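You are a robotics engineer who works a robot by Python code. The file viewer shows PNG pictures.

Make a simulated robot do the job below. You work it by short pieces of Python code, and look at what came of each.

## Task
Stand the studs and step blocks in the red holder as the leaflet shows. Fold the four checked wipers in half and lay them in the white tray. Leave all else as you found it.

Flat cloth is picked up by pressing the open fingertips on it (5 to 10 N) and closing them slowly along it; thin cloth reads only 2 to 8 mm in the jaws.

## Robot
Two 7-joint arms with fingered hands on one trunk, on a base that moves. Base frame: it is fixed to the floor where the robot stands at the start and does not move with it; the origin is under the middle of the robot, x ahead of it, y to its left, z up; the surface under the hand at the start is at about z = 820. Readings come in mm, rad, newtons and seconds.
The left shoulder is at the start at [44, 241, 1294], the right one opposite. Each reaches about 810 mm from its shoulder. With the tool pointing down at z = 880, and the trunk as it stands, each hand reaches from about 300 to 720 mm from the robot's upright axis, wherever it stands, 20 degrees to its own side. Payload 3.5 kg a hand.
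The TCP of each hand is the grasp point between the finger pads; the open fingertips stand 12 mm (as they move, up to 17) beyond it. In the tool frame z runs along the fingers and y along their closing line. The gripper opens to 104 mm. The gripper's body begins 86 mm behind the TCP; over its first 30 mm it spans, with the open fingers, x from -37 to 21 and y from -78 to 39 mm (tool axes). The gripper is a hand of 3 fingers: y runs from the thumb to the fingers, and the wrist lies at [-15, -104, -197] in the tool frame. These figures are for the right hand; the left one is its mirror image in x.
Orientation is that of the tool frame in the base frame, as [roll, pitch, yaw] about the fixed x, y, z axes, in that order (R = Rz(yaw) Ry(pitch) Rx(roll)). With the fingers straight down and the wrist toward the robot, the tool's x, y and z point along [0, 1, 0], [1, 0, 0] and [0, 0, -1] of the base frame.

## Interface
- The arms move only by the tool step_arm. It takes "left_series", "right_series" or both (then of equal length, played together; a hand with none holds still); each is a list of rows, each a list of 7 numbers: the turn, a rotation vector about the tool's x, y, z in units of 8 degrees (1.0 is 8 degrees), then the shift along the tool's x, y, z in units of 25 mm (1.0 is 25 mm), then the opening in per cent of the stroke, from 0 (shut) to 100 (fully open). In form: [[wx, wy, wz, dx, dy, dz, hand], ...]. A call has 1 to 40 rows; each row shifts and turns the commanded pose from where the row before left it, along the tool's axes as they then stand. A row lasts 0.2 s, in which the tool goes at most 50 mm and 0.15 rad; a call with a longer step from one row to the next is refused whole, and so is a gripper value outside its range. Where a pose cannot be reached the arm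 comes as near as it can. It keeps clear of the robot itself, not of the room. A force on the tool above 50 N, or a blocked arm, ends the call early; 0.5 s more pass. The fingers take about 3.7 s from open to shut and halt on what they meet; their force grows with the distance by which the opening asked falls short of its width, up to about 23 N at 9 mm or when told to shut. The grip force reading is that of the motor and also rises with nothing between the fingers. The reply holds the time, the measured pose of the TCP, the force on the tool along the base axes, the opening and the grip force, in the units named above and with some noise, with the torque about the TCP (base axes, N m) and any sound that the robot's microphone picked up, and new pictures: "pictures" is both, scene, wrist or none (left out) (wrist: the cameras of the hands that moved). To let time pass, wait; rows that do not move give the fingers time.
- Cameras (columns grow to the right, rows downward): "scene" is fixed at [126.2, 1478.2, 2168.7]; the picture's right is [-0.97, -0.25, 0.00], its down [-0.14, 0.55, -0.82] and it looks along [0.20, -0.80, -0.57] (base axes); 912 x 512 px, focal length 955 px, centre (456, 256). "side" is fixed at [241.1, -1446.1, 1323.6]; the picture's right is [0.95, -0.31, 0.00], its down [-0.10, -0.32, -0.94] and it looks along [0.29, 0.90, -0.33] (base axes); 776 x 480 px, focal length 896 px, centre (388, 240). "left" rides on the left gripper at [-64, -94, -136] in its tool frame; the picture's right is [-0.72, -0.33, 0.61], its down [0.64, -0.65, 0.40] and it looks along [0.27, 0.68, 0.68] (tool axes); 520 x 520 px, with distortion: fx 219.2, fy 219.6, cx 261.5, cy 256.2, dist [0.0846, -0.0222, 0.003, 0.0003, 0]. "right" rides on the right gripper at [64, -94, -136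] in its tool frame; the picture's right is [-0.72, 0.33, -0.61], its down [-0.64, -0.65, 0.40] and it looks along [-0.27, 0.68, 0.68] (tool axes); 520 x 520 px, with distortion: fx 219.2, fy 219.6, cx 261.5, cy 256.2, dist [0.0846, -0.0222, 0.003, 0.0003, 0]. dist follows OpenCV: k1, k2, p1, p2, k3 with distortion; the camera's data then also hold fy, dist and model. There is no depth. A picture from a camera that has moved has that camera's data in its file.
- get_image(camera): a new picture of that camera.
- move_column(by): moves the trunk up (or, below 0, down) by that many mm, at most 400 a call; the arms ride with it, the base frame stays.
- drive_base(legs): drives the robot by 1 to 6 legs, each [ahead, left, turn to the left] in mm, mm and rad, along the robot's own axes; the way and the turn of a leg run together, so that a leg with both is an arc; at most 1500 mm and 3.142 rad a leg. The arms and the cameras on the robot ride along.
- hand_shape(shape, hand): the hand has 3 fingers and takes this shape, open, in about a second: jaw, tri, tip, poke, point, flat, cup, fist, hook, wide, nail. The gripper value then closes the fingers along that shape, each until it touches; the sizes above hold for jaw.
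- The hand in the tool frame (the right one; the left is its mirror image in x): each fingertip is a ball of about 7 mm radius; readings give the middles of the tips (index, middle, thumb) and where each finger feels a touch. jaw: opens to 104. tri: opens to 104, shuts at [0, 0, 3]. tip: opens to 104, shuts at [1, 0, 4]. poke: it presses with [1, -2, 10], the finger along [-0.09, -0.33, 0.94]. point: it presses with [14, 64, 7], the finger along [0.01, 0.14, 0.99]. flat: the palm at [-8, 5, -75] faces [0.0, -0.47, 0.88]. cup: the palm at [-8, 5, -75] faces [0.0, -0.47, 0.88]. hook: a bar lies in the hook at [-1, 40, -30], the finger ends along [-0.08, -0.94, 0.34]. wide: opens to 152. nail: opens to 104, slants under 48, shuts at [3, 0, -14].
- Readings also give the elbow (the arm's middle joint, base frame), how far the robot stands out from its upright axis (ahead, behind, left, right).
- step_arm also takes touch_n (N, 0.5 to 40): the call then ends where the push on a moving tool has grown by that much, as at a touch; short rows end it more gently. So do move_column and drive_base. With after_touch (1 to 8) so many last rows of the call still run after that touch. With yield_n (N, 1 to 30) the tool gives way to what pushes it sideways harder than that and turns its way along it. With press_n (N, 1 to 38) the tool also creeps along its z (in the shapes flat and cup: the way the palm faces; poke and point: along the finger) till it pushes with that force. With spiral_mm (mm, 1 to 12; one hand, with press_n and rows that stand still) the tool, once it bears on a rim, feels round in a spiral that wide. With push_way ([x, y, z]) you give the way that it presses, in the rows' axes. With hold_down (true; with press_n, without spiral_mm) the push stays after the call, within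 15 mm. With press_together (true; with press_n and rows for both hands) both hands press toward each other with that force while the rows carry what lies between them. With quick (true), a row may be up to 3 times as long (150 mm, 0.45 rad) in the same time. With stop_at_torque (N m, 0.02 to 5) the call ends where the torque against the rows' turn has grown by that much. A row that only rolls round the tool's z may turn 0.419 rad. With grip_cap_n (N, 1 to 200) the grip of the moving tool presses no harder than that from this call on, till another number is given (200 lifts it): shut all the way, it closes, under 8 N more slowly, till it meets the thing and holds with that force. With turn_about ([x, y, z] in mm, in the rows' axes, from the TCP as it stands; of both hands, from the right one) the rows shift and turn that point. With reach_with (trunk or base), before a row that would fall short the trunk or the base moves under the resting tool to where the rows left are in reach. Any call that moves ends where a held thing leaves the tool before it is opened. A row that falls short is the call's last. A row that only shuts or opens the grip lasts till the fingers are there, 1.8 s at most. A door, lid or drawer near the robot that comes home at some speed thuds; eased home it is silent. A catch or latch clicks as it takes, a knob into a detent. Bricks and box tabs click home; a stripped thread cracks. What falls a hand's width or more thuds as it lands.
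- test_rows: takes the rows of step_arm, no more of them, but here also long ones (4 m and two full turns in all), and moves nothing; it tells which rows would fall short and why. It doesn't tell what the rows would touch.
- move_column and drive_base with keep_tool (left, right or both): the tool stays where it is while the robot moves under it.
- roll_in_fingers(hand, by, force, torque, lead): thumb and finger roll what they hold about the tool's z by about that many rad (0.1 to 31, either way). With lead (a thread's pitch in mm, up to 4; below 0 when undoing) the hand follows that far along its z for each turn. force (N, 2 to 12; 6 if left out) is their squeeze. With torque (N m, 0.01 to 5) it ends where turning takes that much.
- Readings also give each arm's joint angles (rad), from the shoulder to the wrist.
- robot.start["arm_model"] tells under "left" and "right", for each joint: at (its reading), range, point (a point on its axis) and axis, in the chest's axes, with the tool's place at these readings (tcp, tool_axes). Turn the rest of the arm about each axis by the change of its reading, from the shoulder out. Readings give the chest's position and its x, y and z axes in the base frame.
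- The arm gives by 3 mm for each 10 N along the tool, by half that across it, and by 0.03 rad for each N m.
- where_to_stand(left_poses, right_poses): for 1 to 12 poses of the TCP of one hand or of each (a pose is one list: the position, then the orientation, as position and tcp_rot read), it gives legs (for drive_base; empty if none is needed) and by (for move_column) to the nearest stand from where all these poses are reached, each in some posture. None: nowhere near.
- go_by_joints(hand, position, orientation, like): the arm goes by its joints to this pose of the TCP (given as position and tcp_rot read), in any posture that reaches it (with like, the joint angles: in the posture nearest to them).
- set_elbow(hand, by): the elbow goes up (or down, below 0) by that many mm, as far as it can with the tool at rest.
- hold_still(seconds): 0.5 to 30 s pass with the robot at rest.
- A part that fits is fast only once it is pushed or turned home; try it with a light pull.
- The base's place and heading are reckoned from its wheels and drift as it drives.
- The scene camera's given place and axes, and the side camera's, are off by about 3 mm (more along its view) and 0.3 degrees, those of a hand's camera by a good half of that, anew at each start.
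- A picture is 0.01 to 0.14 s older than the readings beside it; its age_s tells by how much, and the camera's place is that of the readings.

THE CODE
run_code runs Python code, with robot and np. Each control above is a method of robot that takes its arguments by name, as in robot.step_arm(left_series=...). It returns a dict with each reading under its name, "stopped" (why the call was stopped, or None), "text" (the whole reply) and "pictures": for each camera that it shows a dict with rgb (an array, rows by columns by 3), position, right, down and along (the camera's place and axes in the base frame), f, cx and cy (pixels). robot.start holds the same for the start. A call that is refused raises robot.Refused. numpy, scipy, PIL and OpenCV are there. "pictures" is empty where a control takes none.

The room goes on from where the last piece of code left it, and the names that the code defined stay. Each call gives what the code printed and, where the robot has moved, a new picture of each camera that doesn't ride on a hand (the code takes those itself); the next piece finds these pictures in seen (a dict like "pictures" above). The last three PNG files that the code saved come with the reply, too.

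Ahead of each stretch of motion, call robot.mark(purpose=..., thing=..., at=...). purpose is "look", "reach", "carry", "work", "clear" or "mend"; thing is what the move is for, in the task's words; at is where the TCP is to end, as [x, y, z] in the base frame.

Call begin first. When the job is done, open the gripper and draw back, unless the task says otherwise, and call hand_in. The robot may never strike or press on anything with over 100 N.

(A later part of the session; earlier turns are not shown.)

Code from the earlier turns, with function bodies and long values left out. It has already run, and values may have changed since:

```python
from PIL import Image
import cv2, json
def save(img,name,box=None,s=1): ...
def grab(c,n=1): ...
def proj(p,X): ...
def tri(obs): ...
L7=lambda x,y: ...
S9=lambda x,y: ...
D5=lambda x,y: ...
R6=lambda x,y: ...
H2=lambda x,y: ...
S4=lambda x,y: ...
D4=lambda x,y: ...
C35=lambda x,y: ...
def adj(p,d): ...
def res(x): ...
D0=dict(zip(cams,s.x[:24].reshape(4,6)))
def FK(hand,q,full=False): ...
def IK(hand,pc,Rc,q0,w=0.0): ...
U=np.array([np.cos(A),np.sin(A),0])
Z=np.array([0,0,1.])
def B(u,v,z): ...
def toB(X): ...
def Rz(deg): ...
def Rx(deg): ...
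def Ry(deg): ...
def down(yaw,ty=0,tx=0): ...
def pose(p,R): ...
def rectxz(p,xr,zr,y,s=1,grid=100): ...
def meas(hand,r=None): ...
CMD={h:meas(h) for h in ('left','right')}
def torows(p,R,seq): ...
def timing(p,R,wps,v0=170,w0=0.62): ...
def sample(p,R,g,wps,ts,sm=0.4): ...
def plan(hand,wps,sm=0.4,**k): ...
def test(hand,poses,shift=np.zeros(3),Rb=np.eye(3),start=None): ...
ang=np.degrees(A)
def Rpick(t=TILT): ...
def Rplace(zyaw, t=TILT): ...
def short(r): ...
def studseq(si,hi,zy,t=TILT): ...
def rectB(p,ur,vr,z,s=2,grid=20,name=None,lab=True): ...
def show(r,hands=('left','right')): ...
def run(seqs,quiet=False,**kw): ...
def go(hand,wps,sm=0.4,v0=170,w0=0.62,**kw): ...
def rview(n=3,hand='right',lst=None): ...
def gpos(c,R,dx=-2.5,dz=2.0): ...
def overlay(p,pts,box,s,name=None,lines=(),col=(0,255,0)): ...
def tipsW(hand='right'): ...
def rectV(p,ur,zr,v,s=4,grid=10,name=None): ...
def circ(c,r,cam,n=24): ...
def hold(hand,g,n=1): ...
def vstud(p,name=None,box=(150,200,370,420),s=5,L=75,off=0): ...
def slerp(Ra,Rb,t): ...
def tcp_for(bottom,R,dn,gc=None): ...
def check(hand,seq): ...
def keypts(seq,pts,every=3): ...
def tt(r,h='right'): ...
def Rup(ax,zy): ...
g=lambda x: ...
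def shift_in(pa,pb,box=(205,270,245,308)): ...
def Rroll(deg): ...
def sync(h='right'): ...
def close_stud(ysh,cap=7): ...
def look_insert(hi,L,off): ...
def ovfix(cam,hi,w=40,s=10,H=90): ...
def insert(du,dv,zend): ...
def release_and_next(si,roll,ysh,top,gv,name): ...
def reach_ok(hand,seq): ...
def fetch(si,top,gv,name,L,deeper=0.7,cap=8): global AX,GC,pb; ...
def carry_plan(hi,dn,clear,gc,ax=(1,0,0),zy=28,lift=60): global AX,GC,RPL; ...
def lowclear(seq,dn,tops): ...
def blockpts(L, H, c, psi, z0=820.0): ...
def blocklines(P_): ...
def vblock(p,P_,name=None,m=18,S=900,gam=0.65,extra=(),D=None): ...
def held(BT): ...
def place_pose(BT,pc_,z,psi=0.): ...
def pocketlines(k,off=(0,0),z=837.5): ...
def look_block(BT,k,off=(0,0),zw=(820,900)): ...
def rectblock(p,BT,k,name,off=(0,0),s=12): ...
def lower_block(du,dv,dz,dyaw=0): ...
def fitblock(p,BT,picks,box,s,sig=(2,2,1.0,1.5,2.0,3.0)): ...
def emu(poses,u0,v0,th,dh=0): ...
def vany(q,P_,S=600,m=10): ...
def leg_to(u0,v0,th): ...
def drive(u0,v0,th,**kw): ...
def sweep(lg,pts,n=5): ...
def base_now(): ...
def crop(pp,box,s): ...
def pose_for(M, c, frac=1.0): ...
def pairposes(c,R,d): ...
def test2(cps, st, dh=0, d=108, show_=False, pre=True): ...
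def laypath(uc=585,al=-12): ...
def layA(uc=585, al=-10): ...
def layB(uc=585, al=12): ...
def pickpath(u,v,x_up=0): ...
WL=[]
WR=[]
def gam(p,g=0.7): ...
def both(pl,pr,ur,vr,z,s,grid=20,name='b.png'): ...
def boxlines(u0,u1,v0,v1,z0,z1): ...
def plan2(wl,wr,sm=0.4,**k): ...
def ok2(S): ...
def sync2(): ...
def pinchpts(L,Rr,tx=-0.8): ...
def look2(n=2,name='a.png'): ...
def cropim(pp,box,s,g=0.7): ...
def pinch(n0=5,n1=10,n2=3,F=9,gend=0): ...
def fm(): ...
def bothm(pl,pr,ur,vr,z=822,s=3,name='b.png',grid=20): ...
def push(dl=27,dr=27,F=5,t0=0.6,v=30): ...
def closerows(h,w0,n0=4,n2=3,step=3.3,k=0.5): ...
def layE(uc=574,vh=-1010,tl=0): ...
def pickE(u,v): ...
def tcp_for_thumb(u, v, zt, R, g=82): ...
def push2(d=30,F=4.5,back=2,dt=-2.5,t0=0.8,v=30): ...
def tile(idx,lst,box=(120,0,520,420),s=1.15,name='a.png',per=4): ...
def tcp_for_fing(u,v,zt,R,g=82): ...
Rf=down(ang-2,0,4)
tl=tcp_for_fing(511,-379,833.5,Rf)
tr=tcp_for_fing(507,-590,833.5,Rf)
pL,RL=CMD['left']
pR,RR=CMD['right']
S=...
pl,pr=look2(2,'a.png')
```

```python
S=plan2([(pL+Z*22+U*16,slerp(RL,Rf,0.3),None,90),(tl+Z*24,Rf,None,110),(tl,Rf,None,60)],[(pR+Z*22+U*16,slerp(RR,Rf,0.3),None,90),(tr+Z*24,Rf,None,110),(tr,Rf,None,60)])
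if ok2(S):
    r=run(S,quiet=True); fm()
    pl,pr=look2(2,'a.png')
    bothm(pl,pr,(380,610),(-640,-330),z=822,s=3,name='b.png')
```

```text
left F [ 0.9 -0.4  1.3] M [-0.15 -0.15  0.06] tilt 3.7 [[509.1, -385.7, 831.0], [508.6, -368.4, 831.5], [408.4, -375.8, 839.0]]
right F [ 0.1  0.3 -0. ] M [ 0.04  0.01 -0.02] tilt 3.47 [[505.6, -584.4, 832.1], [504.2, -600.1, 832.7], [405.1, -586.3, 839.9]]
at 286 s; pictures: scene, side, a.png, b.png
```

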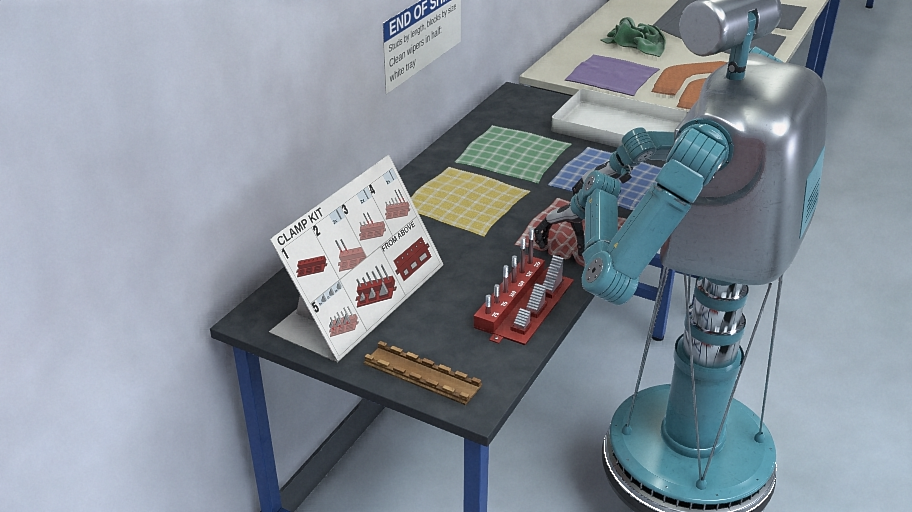

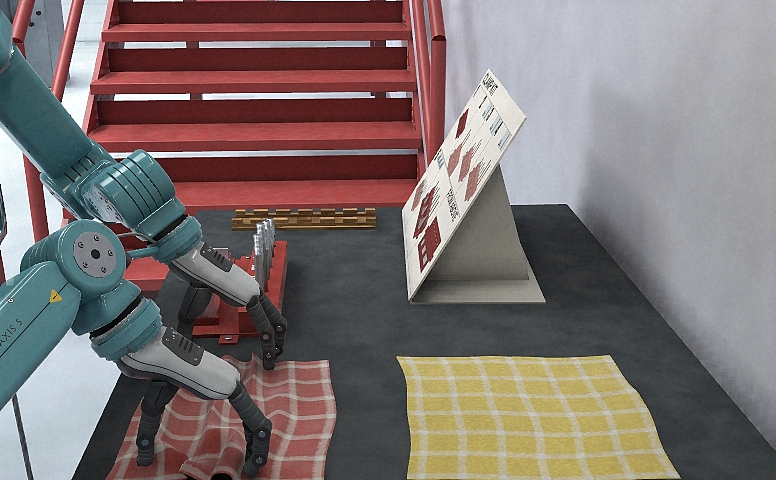

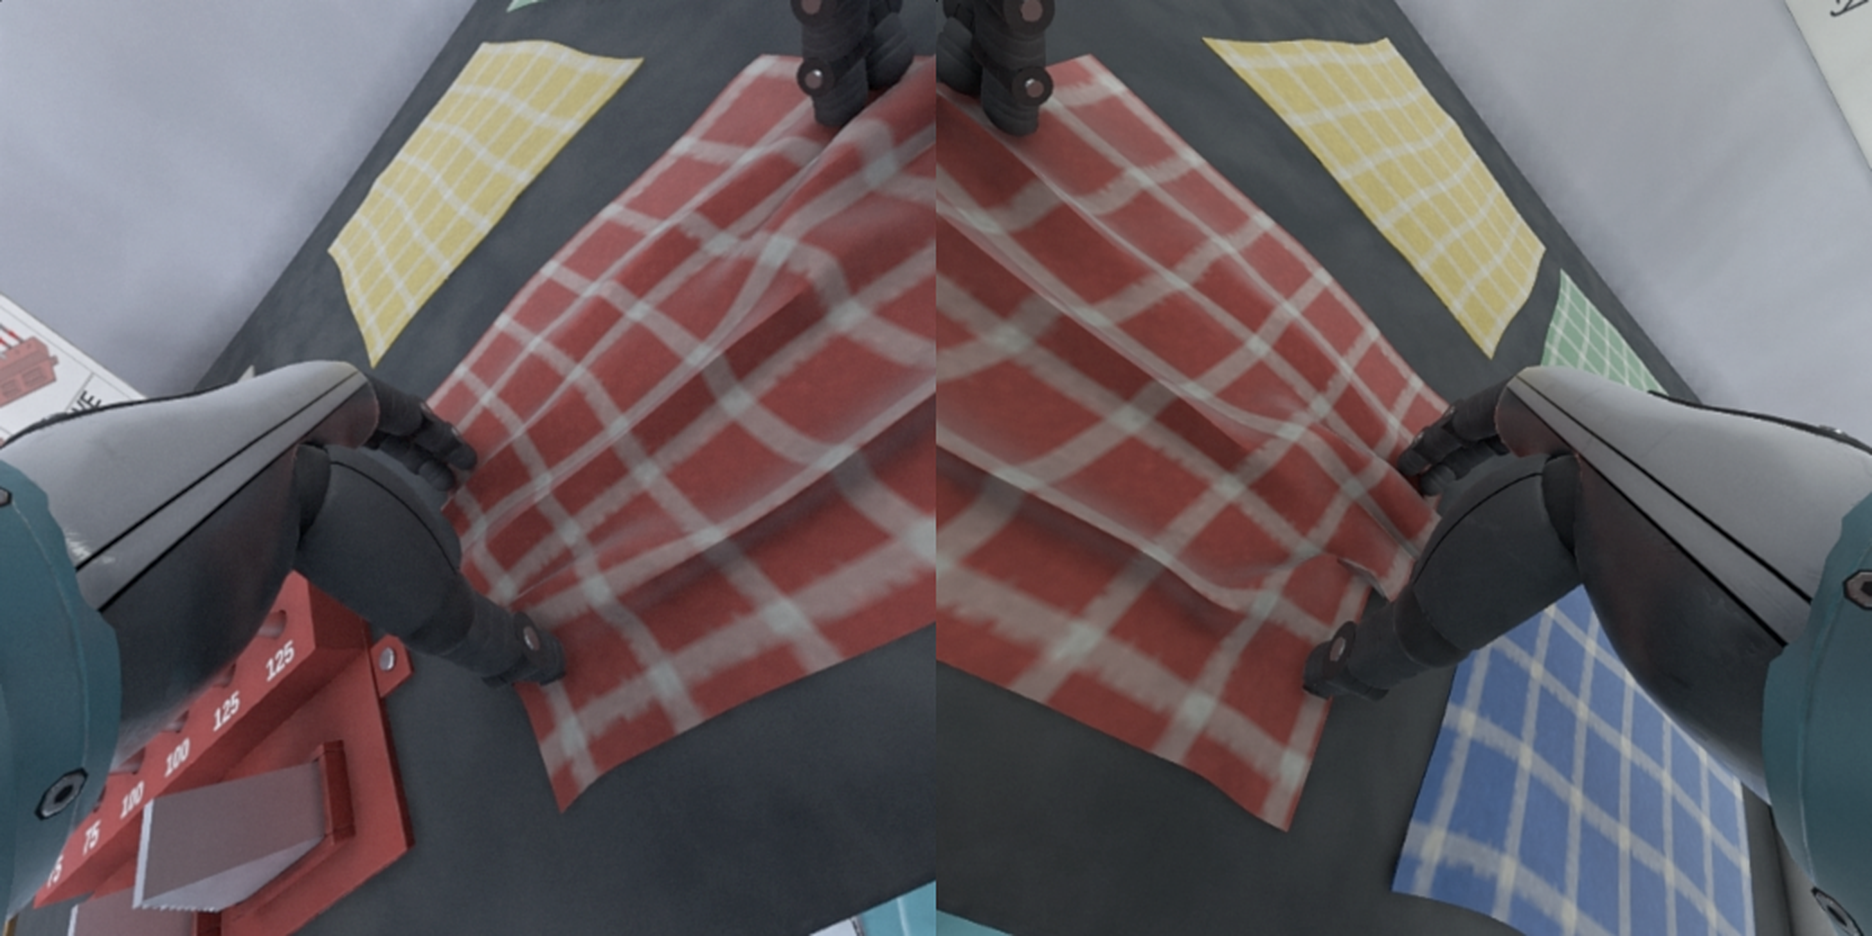

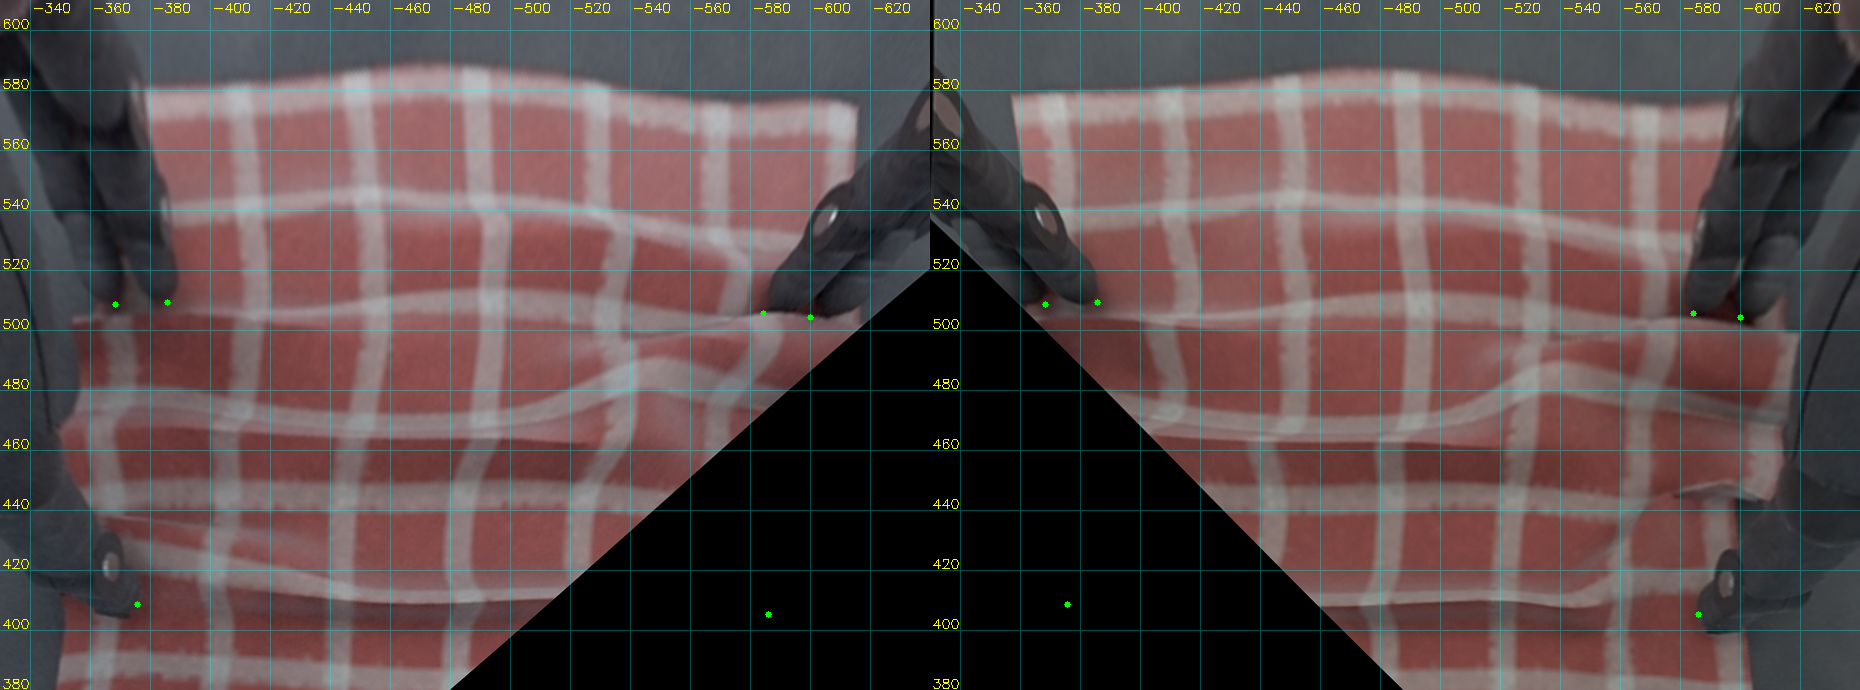

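```python
r=push(-63,-63,F=4.5,t0=0.9,v=40)
pl,pr=look2(2,'a.png')
bothm(pl,pr,(380,680),(-640,-330),z=822,s=3,name='b.png')
```

```text
t 289.8 stopped: None base [-37.5, -494.5, -0.264] chest [-8.8, -503.2, 1237.8]
  left B [ 520.69 -379.99  835.5 ] err [-1.88  0.48 -3.4 ] [-0.69  0.12  0.11] F [-3.9, 1.5, 5.0] w 85.1 gf 0.1 elb [235.0, -197.0, 991.0]
    q [0.543, 0.48, -0.929, 1.981, 0.155, -1.496, 0.967] tips [[-5.6, 49.1, 4.0], [10.7, 50.0, 4.9], [-0.1, -51.2, 3.2]]
  right B [ 517.65 -590.2   835.1 ] err [-1.36  0.4  -4.9 ] [-0.4  -0.11  0.01] F [-3.1, 0.6, 4.4] w 86.4 gf 0.0 elb [55.0, -870.0, 983.0]
    q [0.538, 0.401, -0.934, 1.948, 0.098, -1.543, 0.997] tips [[5.9, 49.6, 4.1], [-11.4, 52.1, 4.4], [0.2, -50.9, 3.2]]
  > left joints allow a turn about the tool's z of: [3.84, -0.873]
  > right joints allow a turn about the tool's z of: [0.873, -3.84]
left F [ 0.4 -4.4 -4.8] M [-0.4   0.01 -0.04] tilt 3.01 [[569.3, -387.5, 828.9], [570.8, -371.2, 828.1], [469.4, -378.1, 835.0]]
right F [-0.3 -3.4 -4.2] M [-0.19  0.02  0.01] tilt 3.07 [[567.1, -585.9, 828.3], [569.0, -603.3, 827.9], [466.7, -588.3, 834.6]]
at 290 s; pictures: scene, side, a.png, b.png
```

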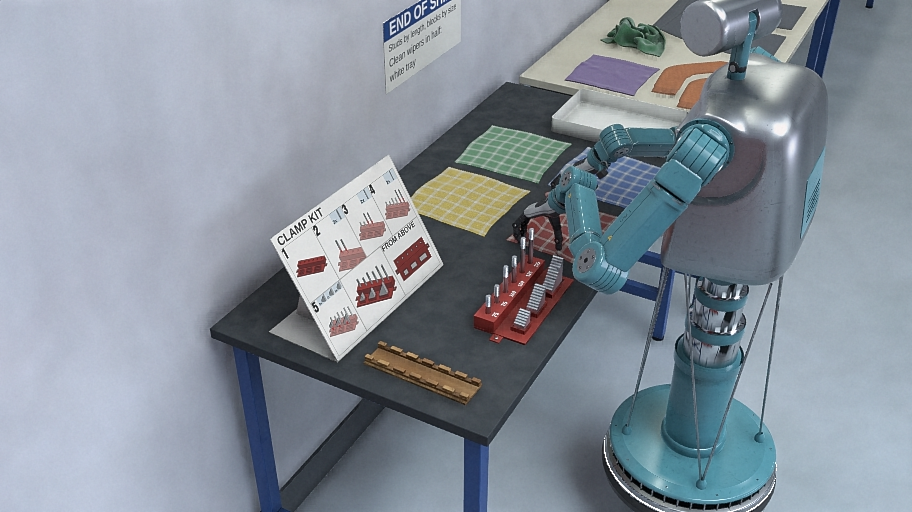

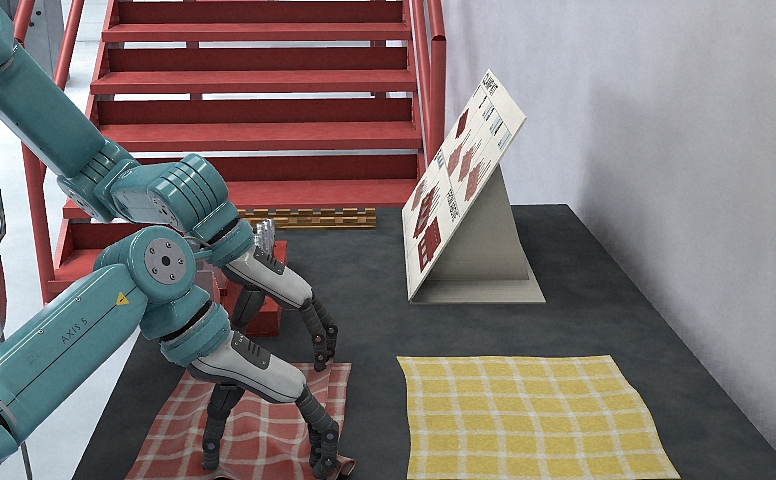

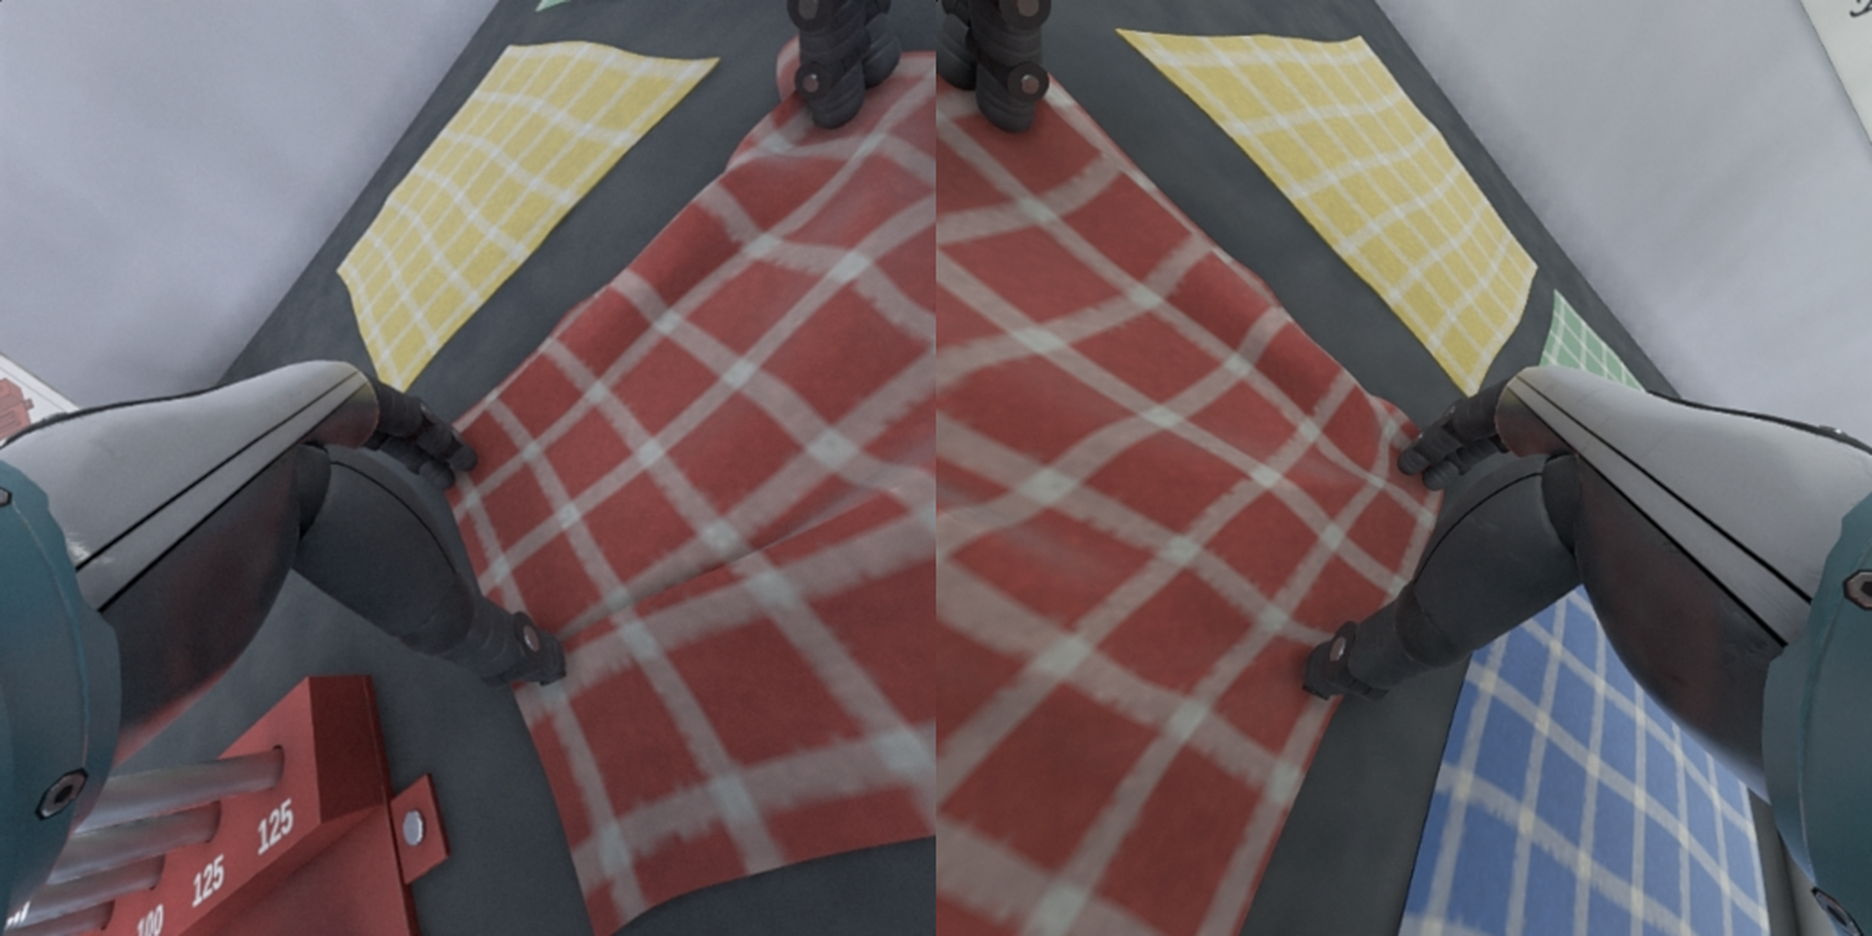

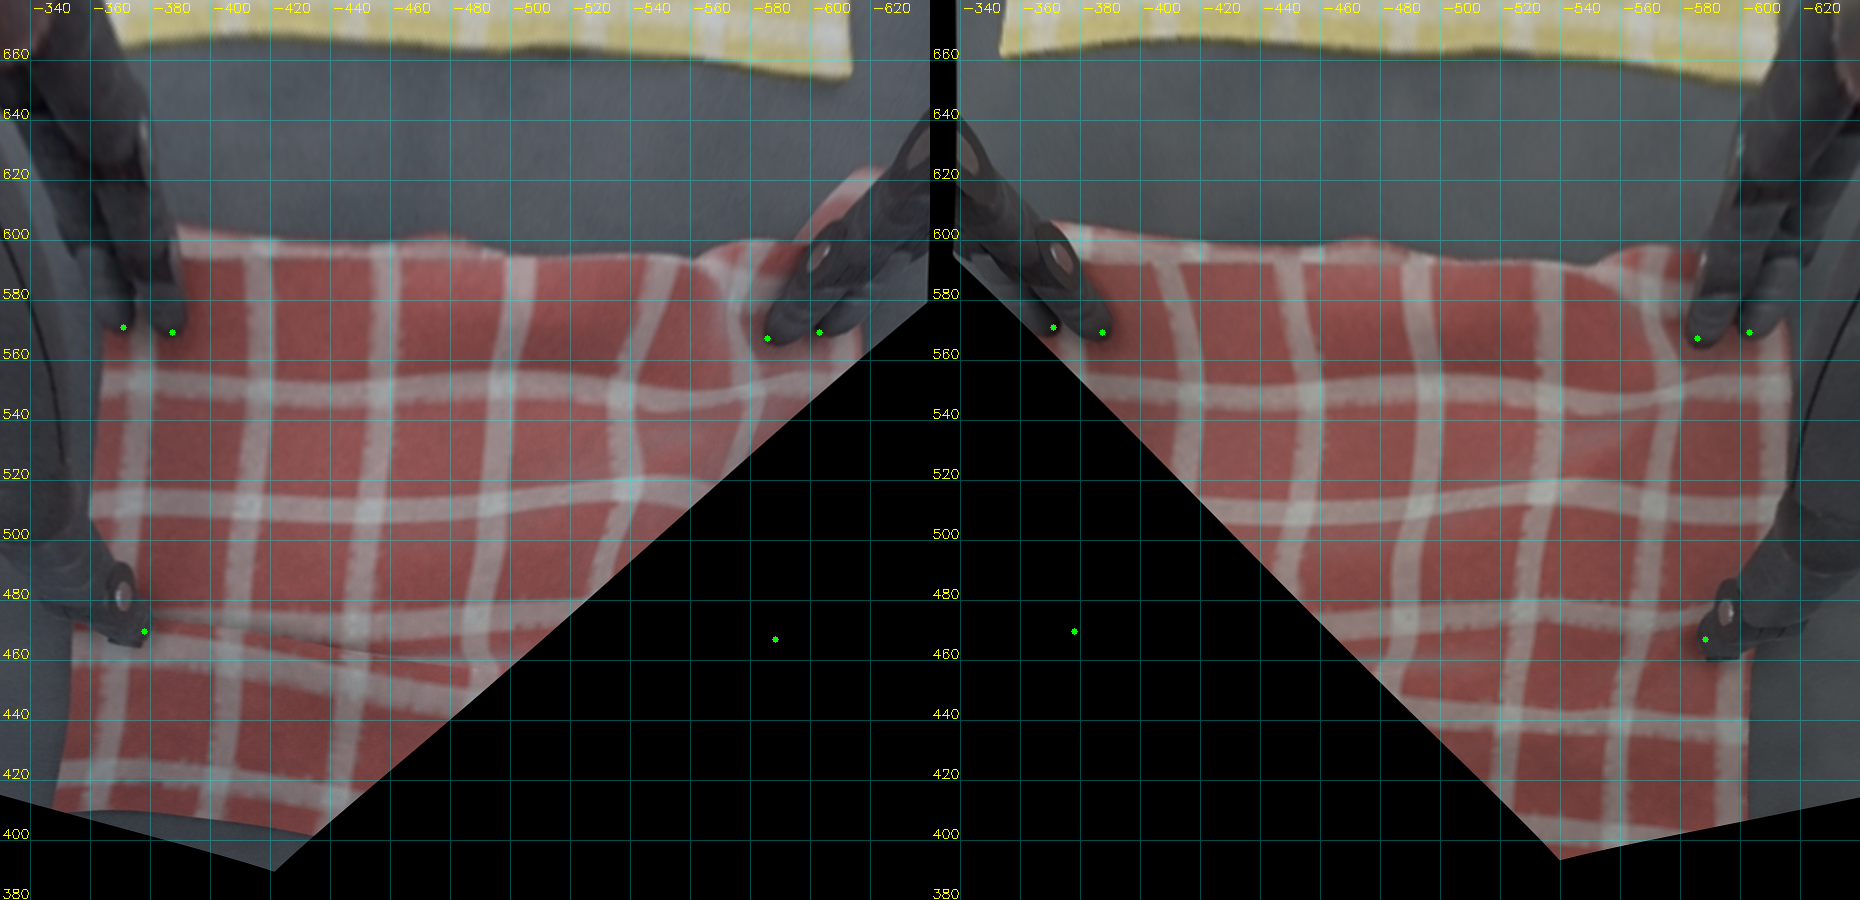

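```python
sync2()
Rf=down(ang-1,0,5.5)
tl=tcp_for_fing(551,-381,833.0,Rf); tr=tcp_for_fing(551,-592,833.0,Rf)
robot.mark(purpose='work',thing='red wiper, raise the middle line',at=list(map(float,tr-U*32)))
pL,RL=CMD['left']; pR,RR=CMD['right']
S=plan2([(pL+Z*9,RL,None,45),(tl+Z*4,Rf,None,60),(tl,Rf,None,40)],[(pR+Z*9,RR,None,45),(tr+Z*4,Rf,None,60),(tr,Rf,None,40)],sm=0.2)
r=run(S,quiet=True); fm()
r=push(33,33,F=4.5,t0=0.9,v=30)
pl,pr=look2(2,'a.png')
bothm(pl,pr,(380,620),(-640,-330),z=822,s=3,name='b.png')
```

```text
left F [0.3 1.1 0.2] M [ 0.12 -0.05  0.04] tilt 6.39 [[551.4, -386.2, 830.3], [552.5, -369.9, 829.4], [451.9, -378.9, 842.3]]
right F [ 0.   0.5 -0.5] M [ 0.09  0.01 -0.02] tilt 5.99 [[551.9, -586.7, 831.4], [552.9, -603.6, 830.3], [452.0, -590.4, 842.8]]
t 293.9 stopped: None base [-37.5, -494.5, -0.264] chest [-7.4, -503.8, 1237.8]
  left B [ 471.46 -380.08  837.3 ] err [ 1.   -1.22 -2.5 ] [-0.69 -0.29 -0.03] F [2.2, -1.3, 2.6] w 83.2 gf 0.1 elb [215.0, -184.0, 984.0]
    q [0.454, 0.508, -0.934, 2.131, 0.131, -1.599, 1.023] tips [[-5.6, 49.1, 4.0], [11.5, 48.3, 4.0], [-0.1, -51.2, 3.2]]
  right B [ 470.99 -590.66  837.2 ] err [ 1.09  0.03 -3.5 ] [-0.52  0.22 -0.08] F [3.8, -1.3, 3.3] w 84.2 gf 0.1 elb [31.0, -874.0, 976.0]
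    q [0.459, 0.438, -0.944, 2.096, 0.087, -1.627, 1.018] tips [[5.9, 49.6, 4.1], [-10.9, 48.8, 4.5], [0.2, -50.9, 3.2]]
  > left joints allow a turn about the tool's z of: [4.189, -0.873]
  > right joints allow a turn about the tool's z of: [0.698, -4.189]
left F [-0.7  2.2 -2.8] M [-0.23 -0.    0.07] tilt 5.71 [[519.8, -386.6, 828.5], [519.3, -369.4, 828.5], [420.2, -379.3, 839.2]]
right F [-0.2  3.7 -3.7] M [-0.05  0.04 -0.08] tilt 5.48 [[520.1, -585.7, 828.4], [518.9, -602.4, 828.0], [420.0, -589.5, 838.9]]
at 294 s; pictures: scene, side, a.png, b.png
```

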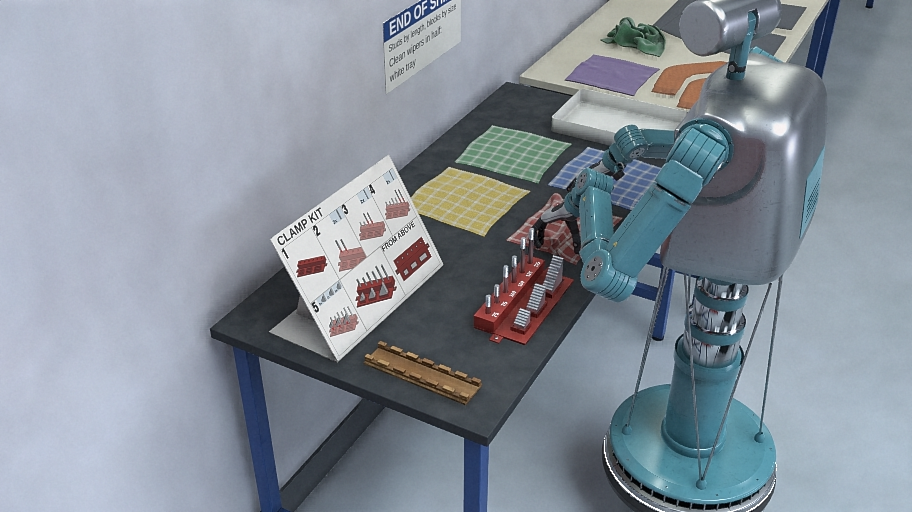

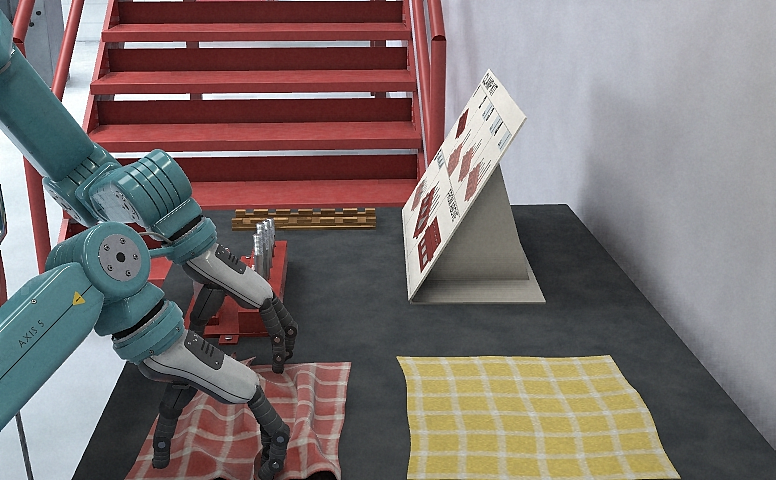

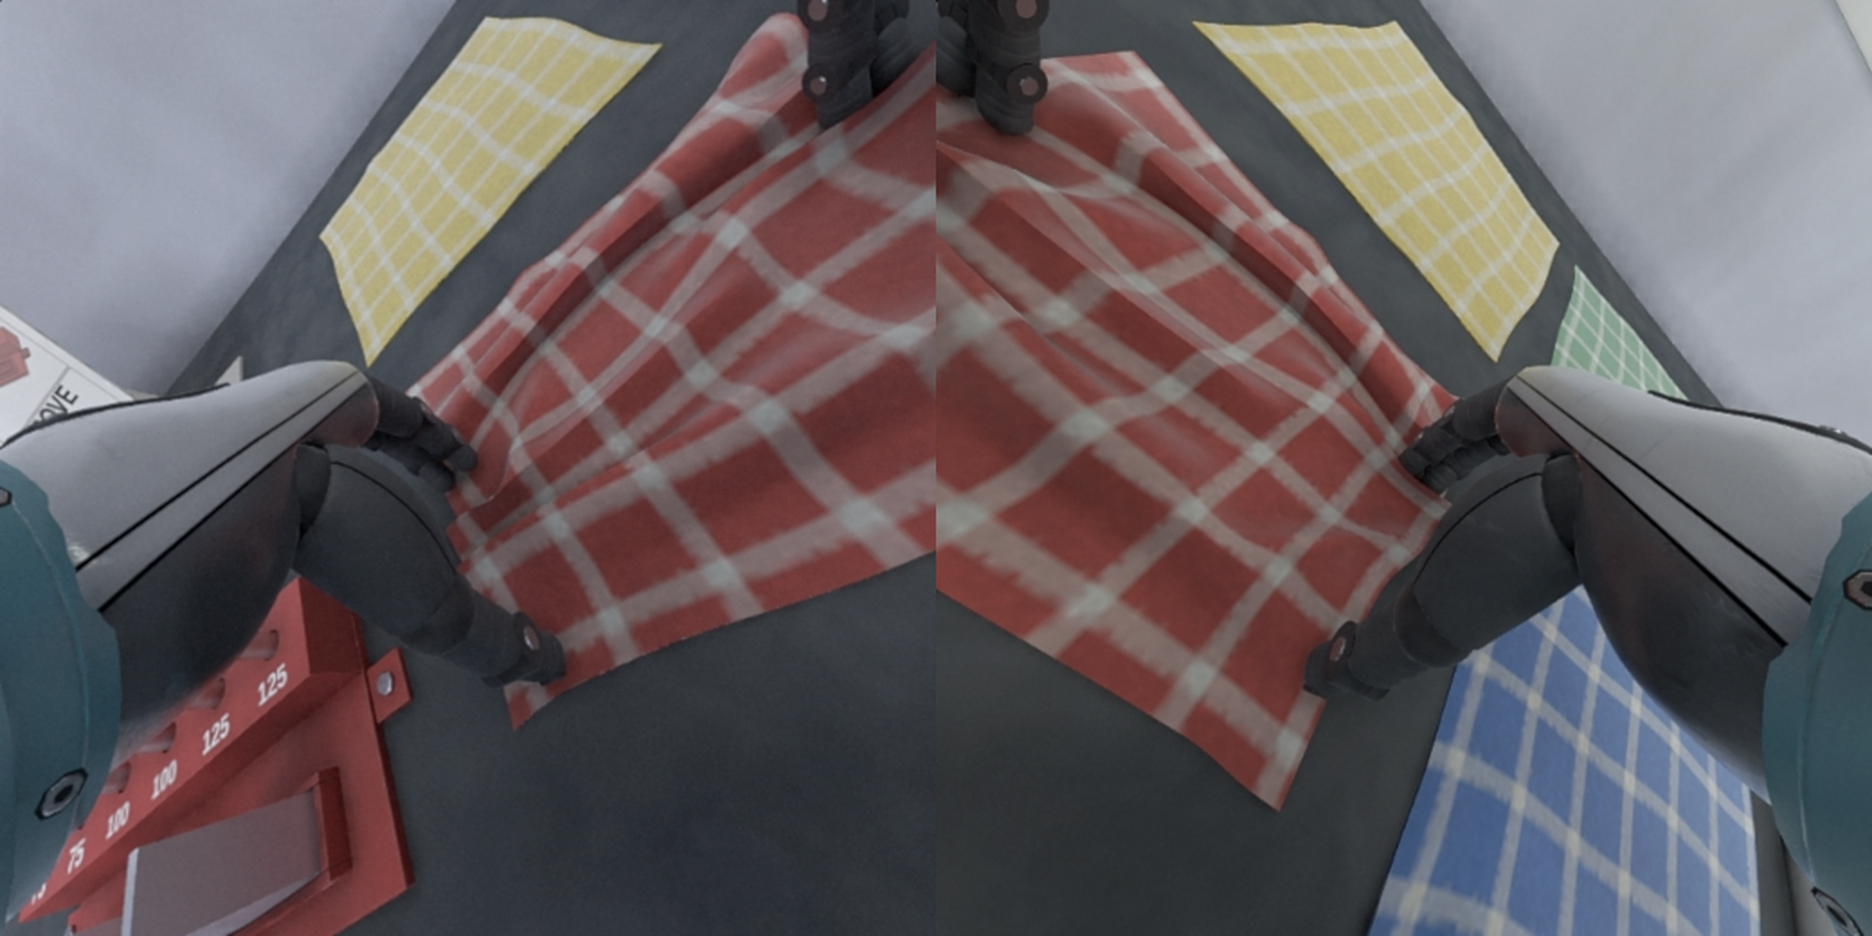

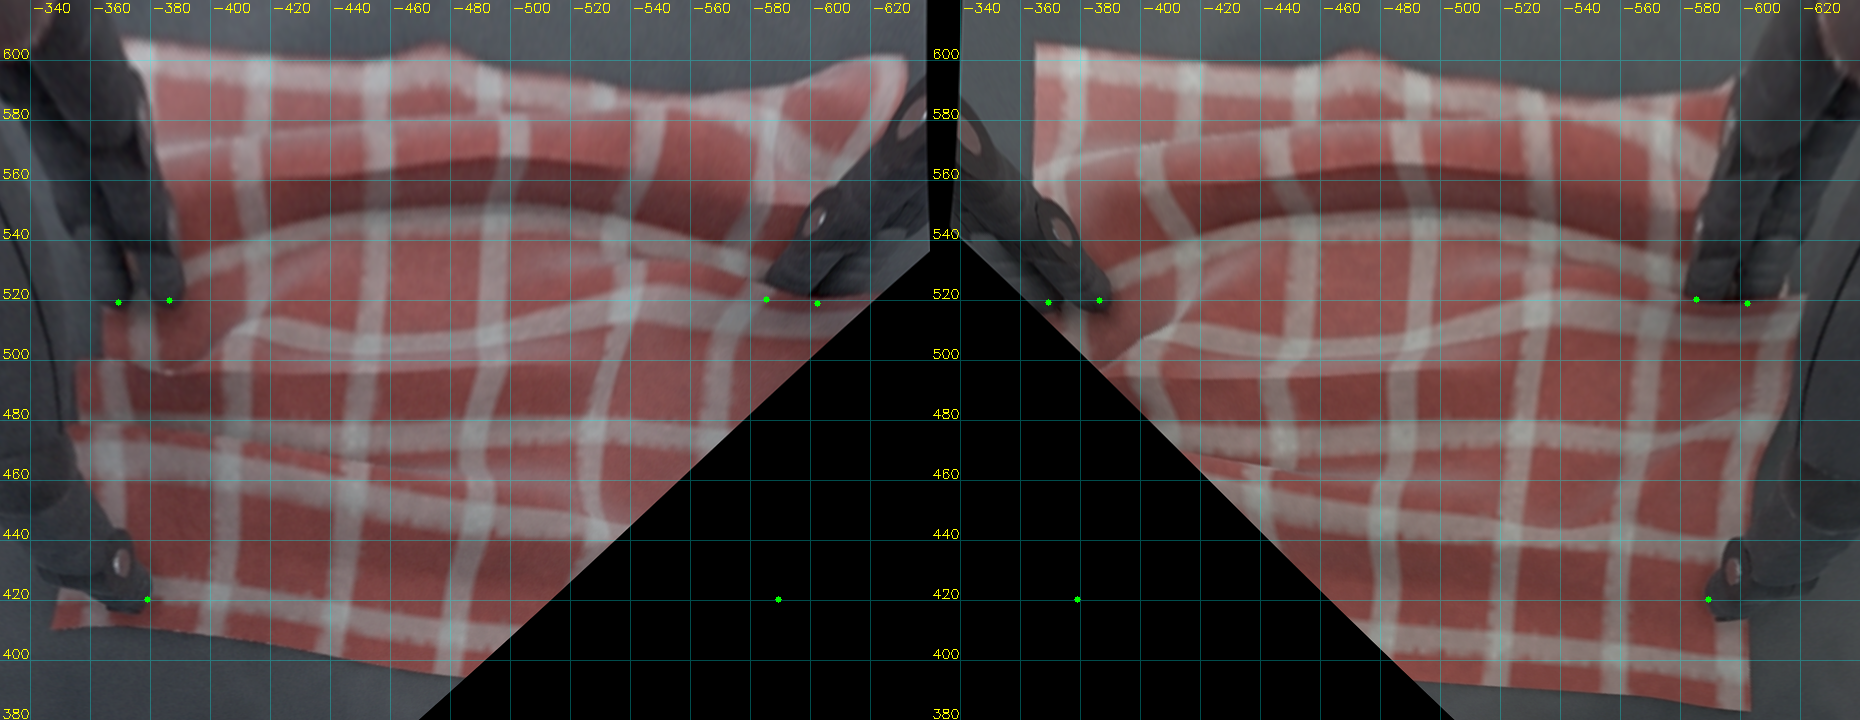

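```python
def toolrect(p,hand,xpl,yr=(-90,80),zr=(-90,25),s=4):
    P,R=p['tcp']
    ys=np.arange(yr[0],yr[1],1/s); zs=np.arange(zr[0],zr[1],1/s)
    Zz,Yy=np.meshgrid(zs,ys,indexing='ij')
    X=P+xpl*R[:,0]+Yy[...,None]*R[:,1]+Zz[...,None]*R[:,2]
    uv=proj(adj(p,D0[hand]),X).astype(np.float32)-0.5
    im=cv2.remap(gam(p,0.5)['rgb'],uv[...,0],uv[...,1],cv2.INTER_CUBIC)
    for y in range(-80,80,20): cv2.line(im,(int((y-yr[0])*s),0),(int((y-yr[0])*s),im.shape[0]),(0,200,200),1); cv2.putText(im,str(y),(int((y-yr[0])*s)+2,12),0,0.45,(255,255,0),1)
    for z in range(-80,25,20): cv2.line(im,(0,int((z-zr[0])*s)),(im.shape[1],int((z-zr[0])*s)),(0,200,200),1); cv2.putText(im,str(z),(2,int((z-zr[0])*s)-2),0,0.45,(255,255,0),1)
    for t in p['tips']: cv2.circle(im,(int((t[1]-yr[0])*s),int((t[2]-zr[0])*s)),int(7*s),(0,255,0),1)
    return im
ims=[toolrect(WR[i],'right',7,s=3.5) for i in (7,23,6,14,17,4)]
save(np.vstack([np.hstack(ims[:3]),np.hstack(ims[3:])]),'a.png')
pd=grab('side',4)
save(gam(pd,0.6)['rgb'],'b.png',(100,290,380,480),5)
```

```text
at 294 s; pictures: a.png, b.png
```

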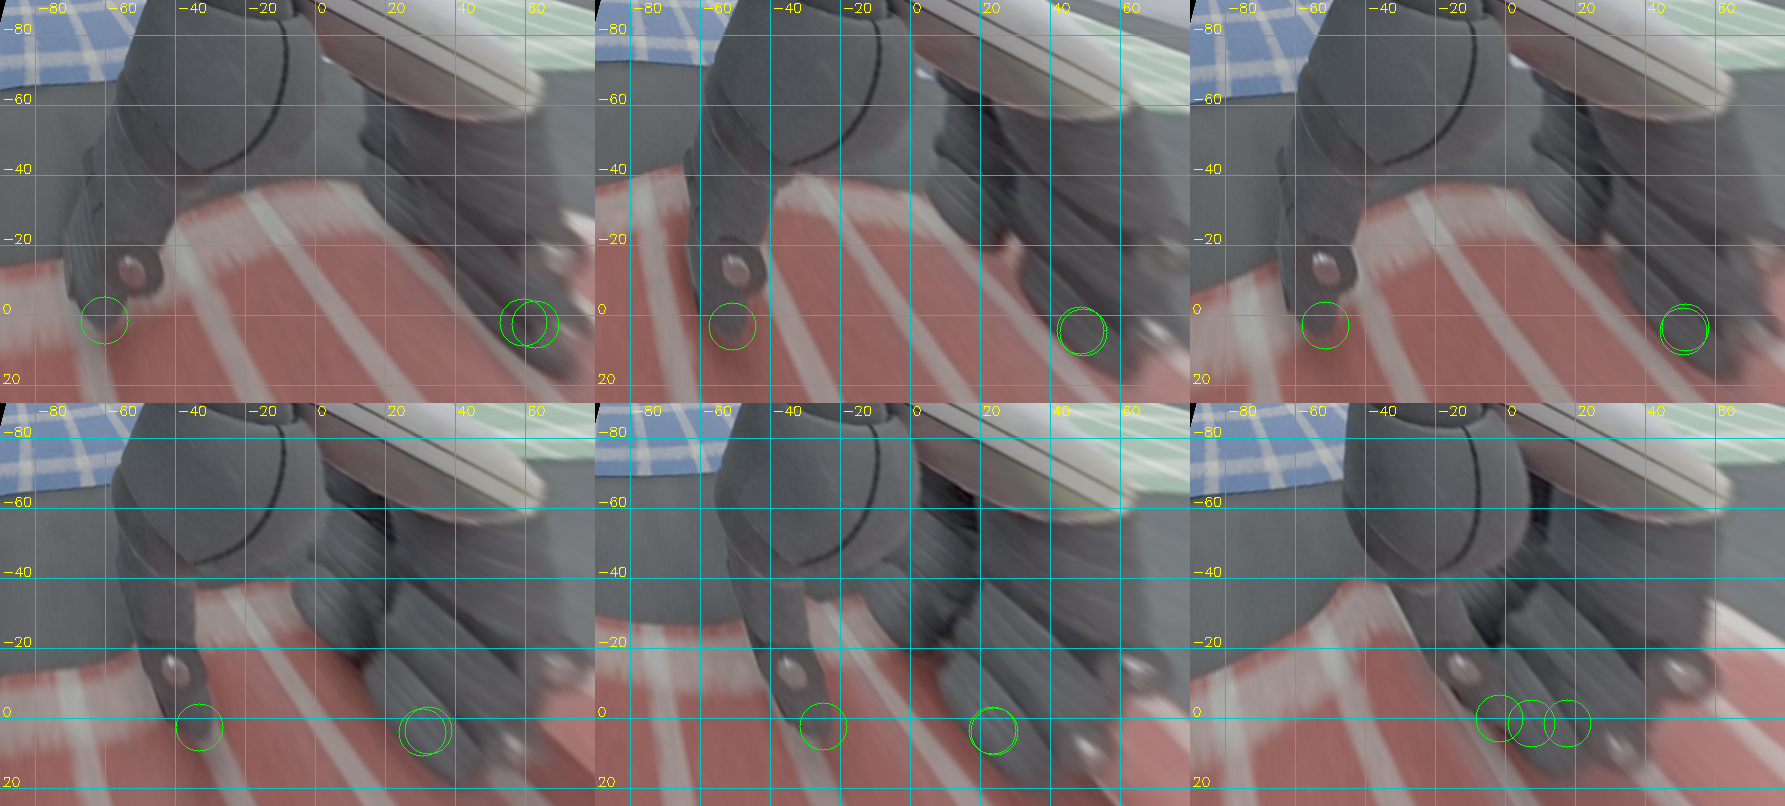

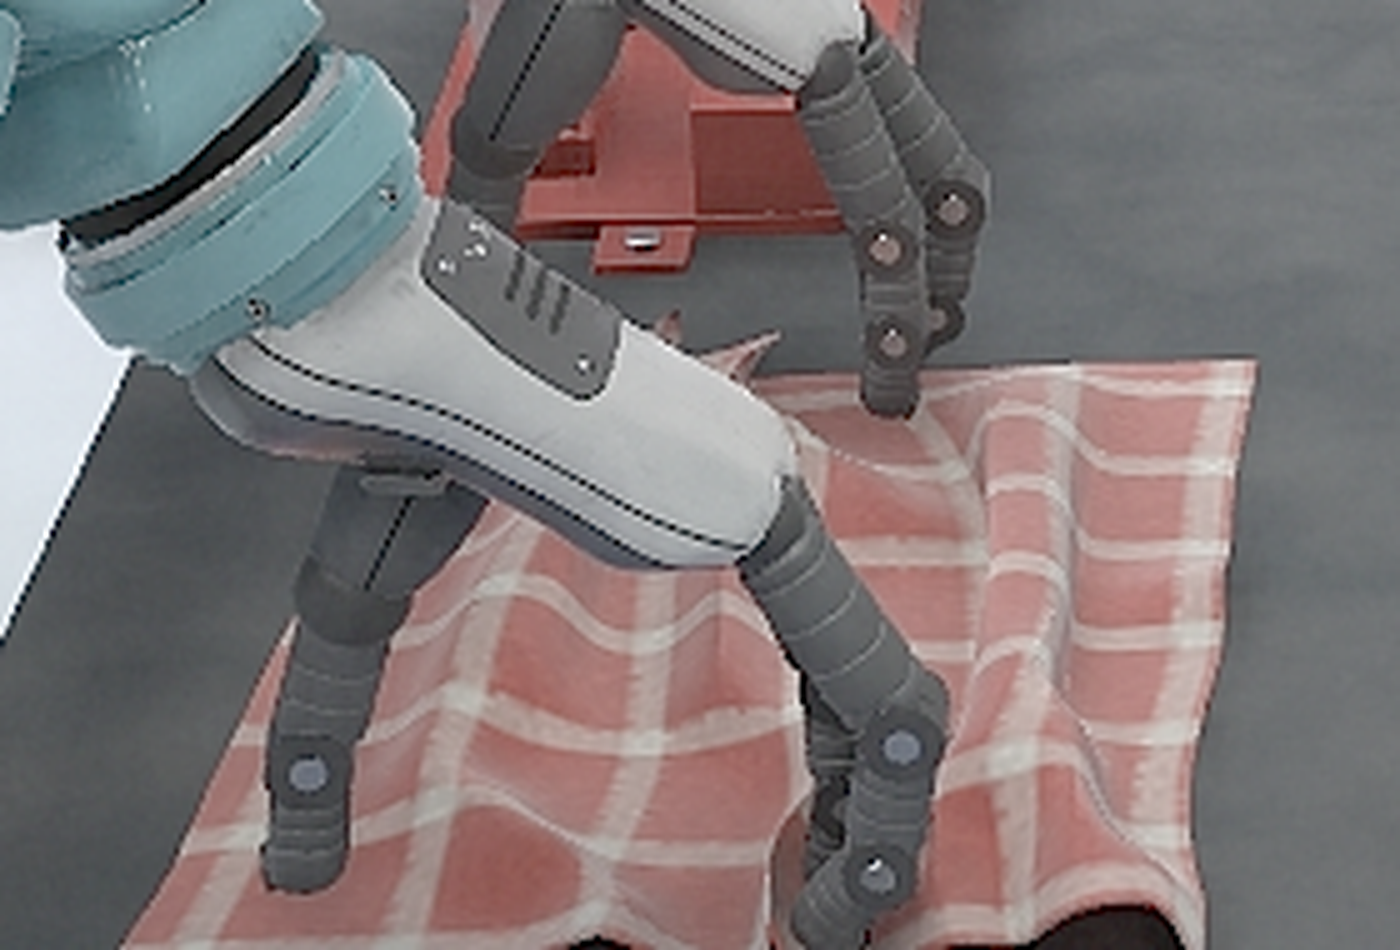

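```python
def thumbpose(u,v,z,R,w):
    return B(u,v,z)-R@np.array([0,-(8+w/2),2.8])
def fingpose(u,v,z,R,w):
    return B(u,v,z)-R@np.array([0,(7+w/2),4.2])
def edgeE(v,u1=450,tl=-50):
    R4=down(ang,0,4); Rt=down(ang,0,tl)
    return [(fingpose(u1,v,850,R4,50),R4),(fingpose(u1,v,828,R4,50),R4),(fingpose(348,v,828,R4,50),R4),
            (thumbpose(300,v,792,Rt,50),Rt),(thumbpose(323,v,795,Rt,50),Rt),(thumbpose(323,v,824,Rt,0),Rt),
            (B(380,v,950),down(ang,0,-30)),(B(400,v,1130),down(ang,0,-20))]
for u0 in (-60,-100,-140,-180,-220):
    print(u0,test2(edgeE(-480),(u0,-488,0),0,pre=False))
```

```text
-60 ok
-100 ok
-140 ok
-180 ok
-220 ok
at 294 s; pictures: scene, side
```

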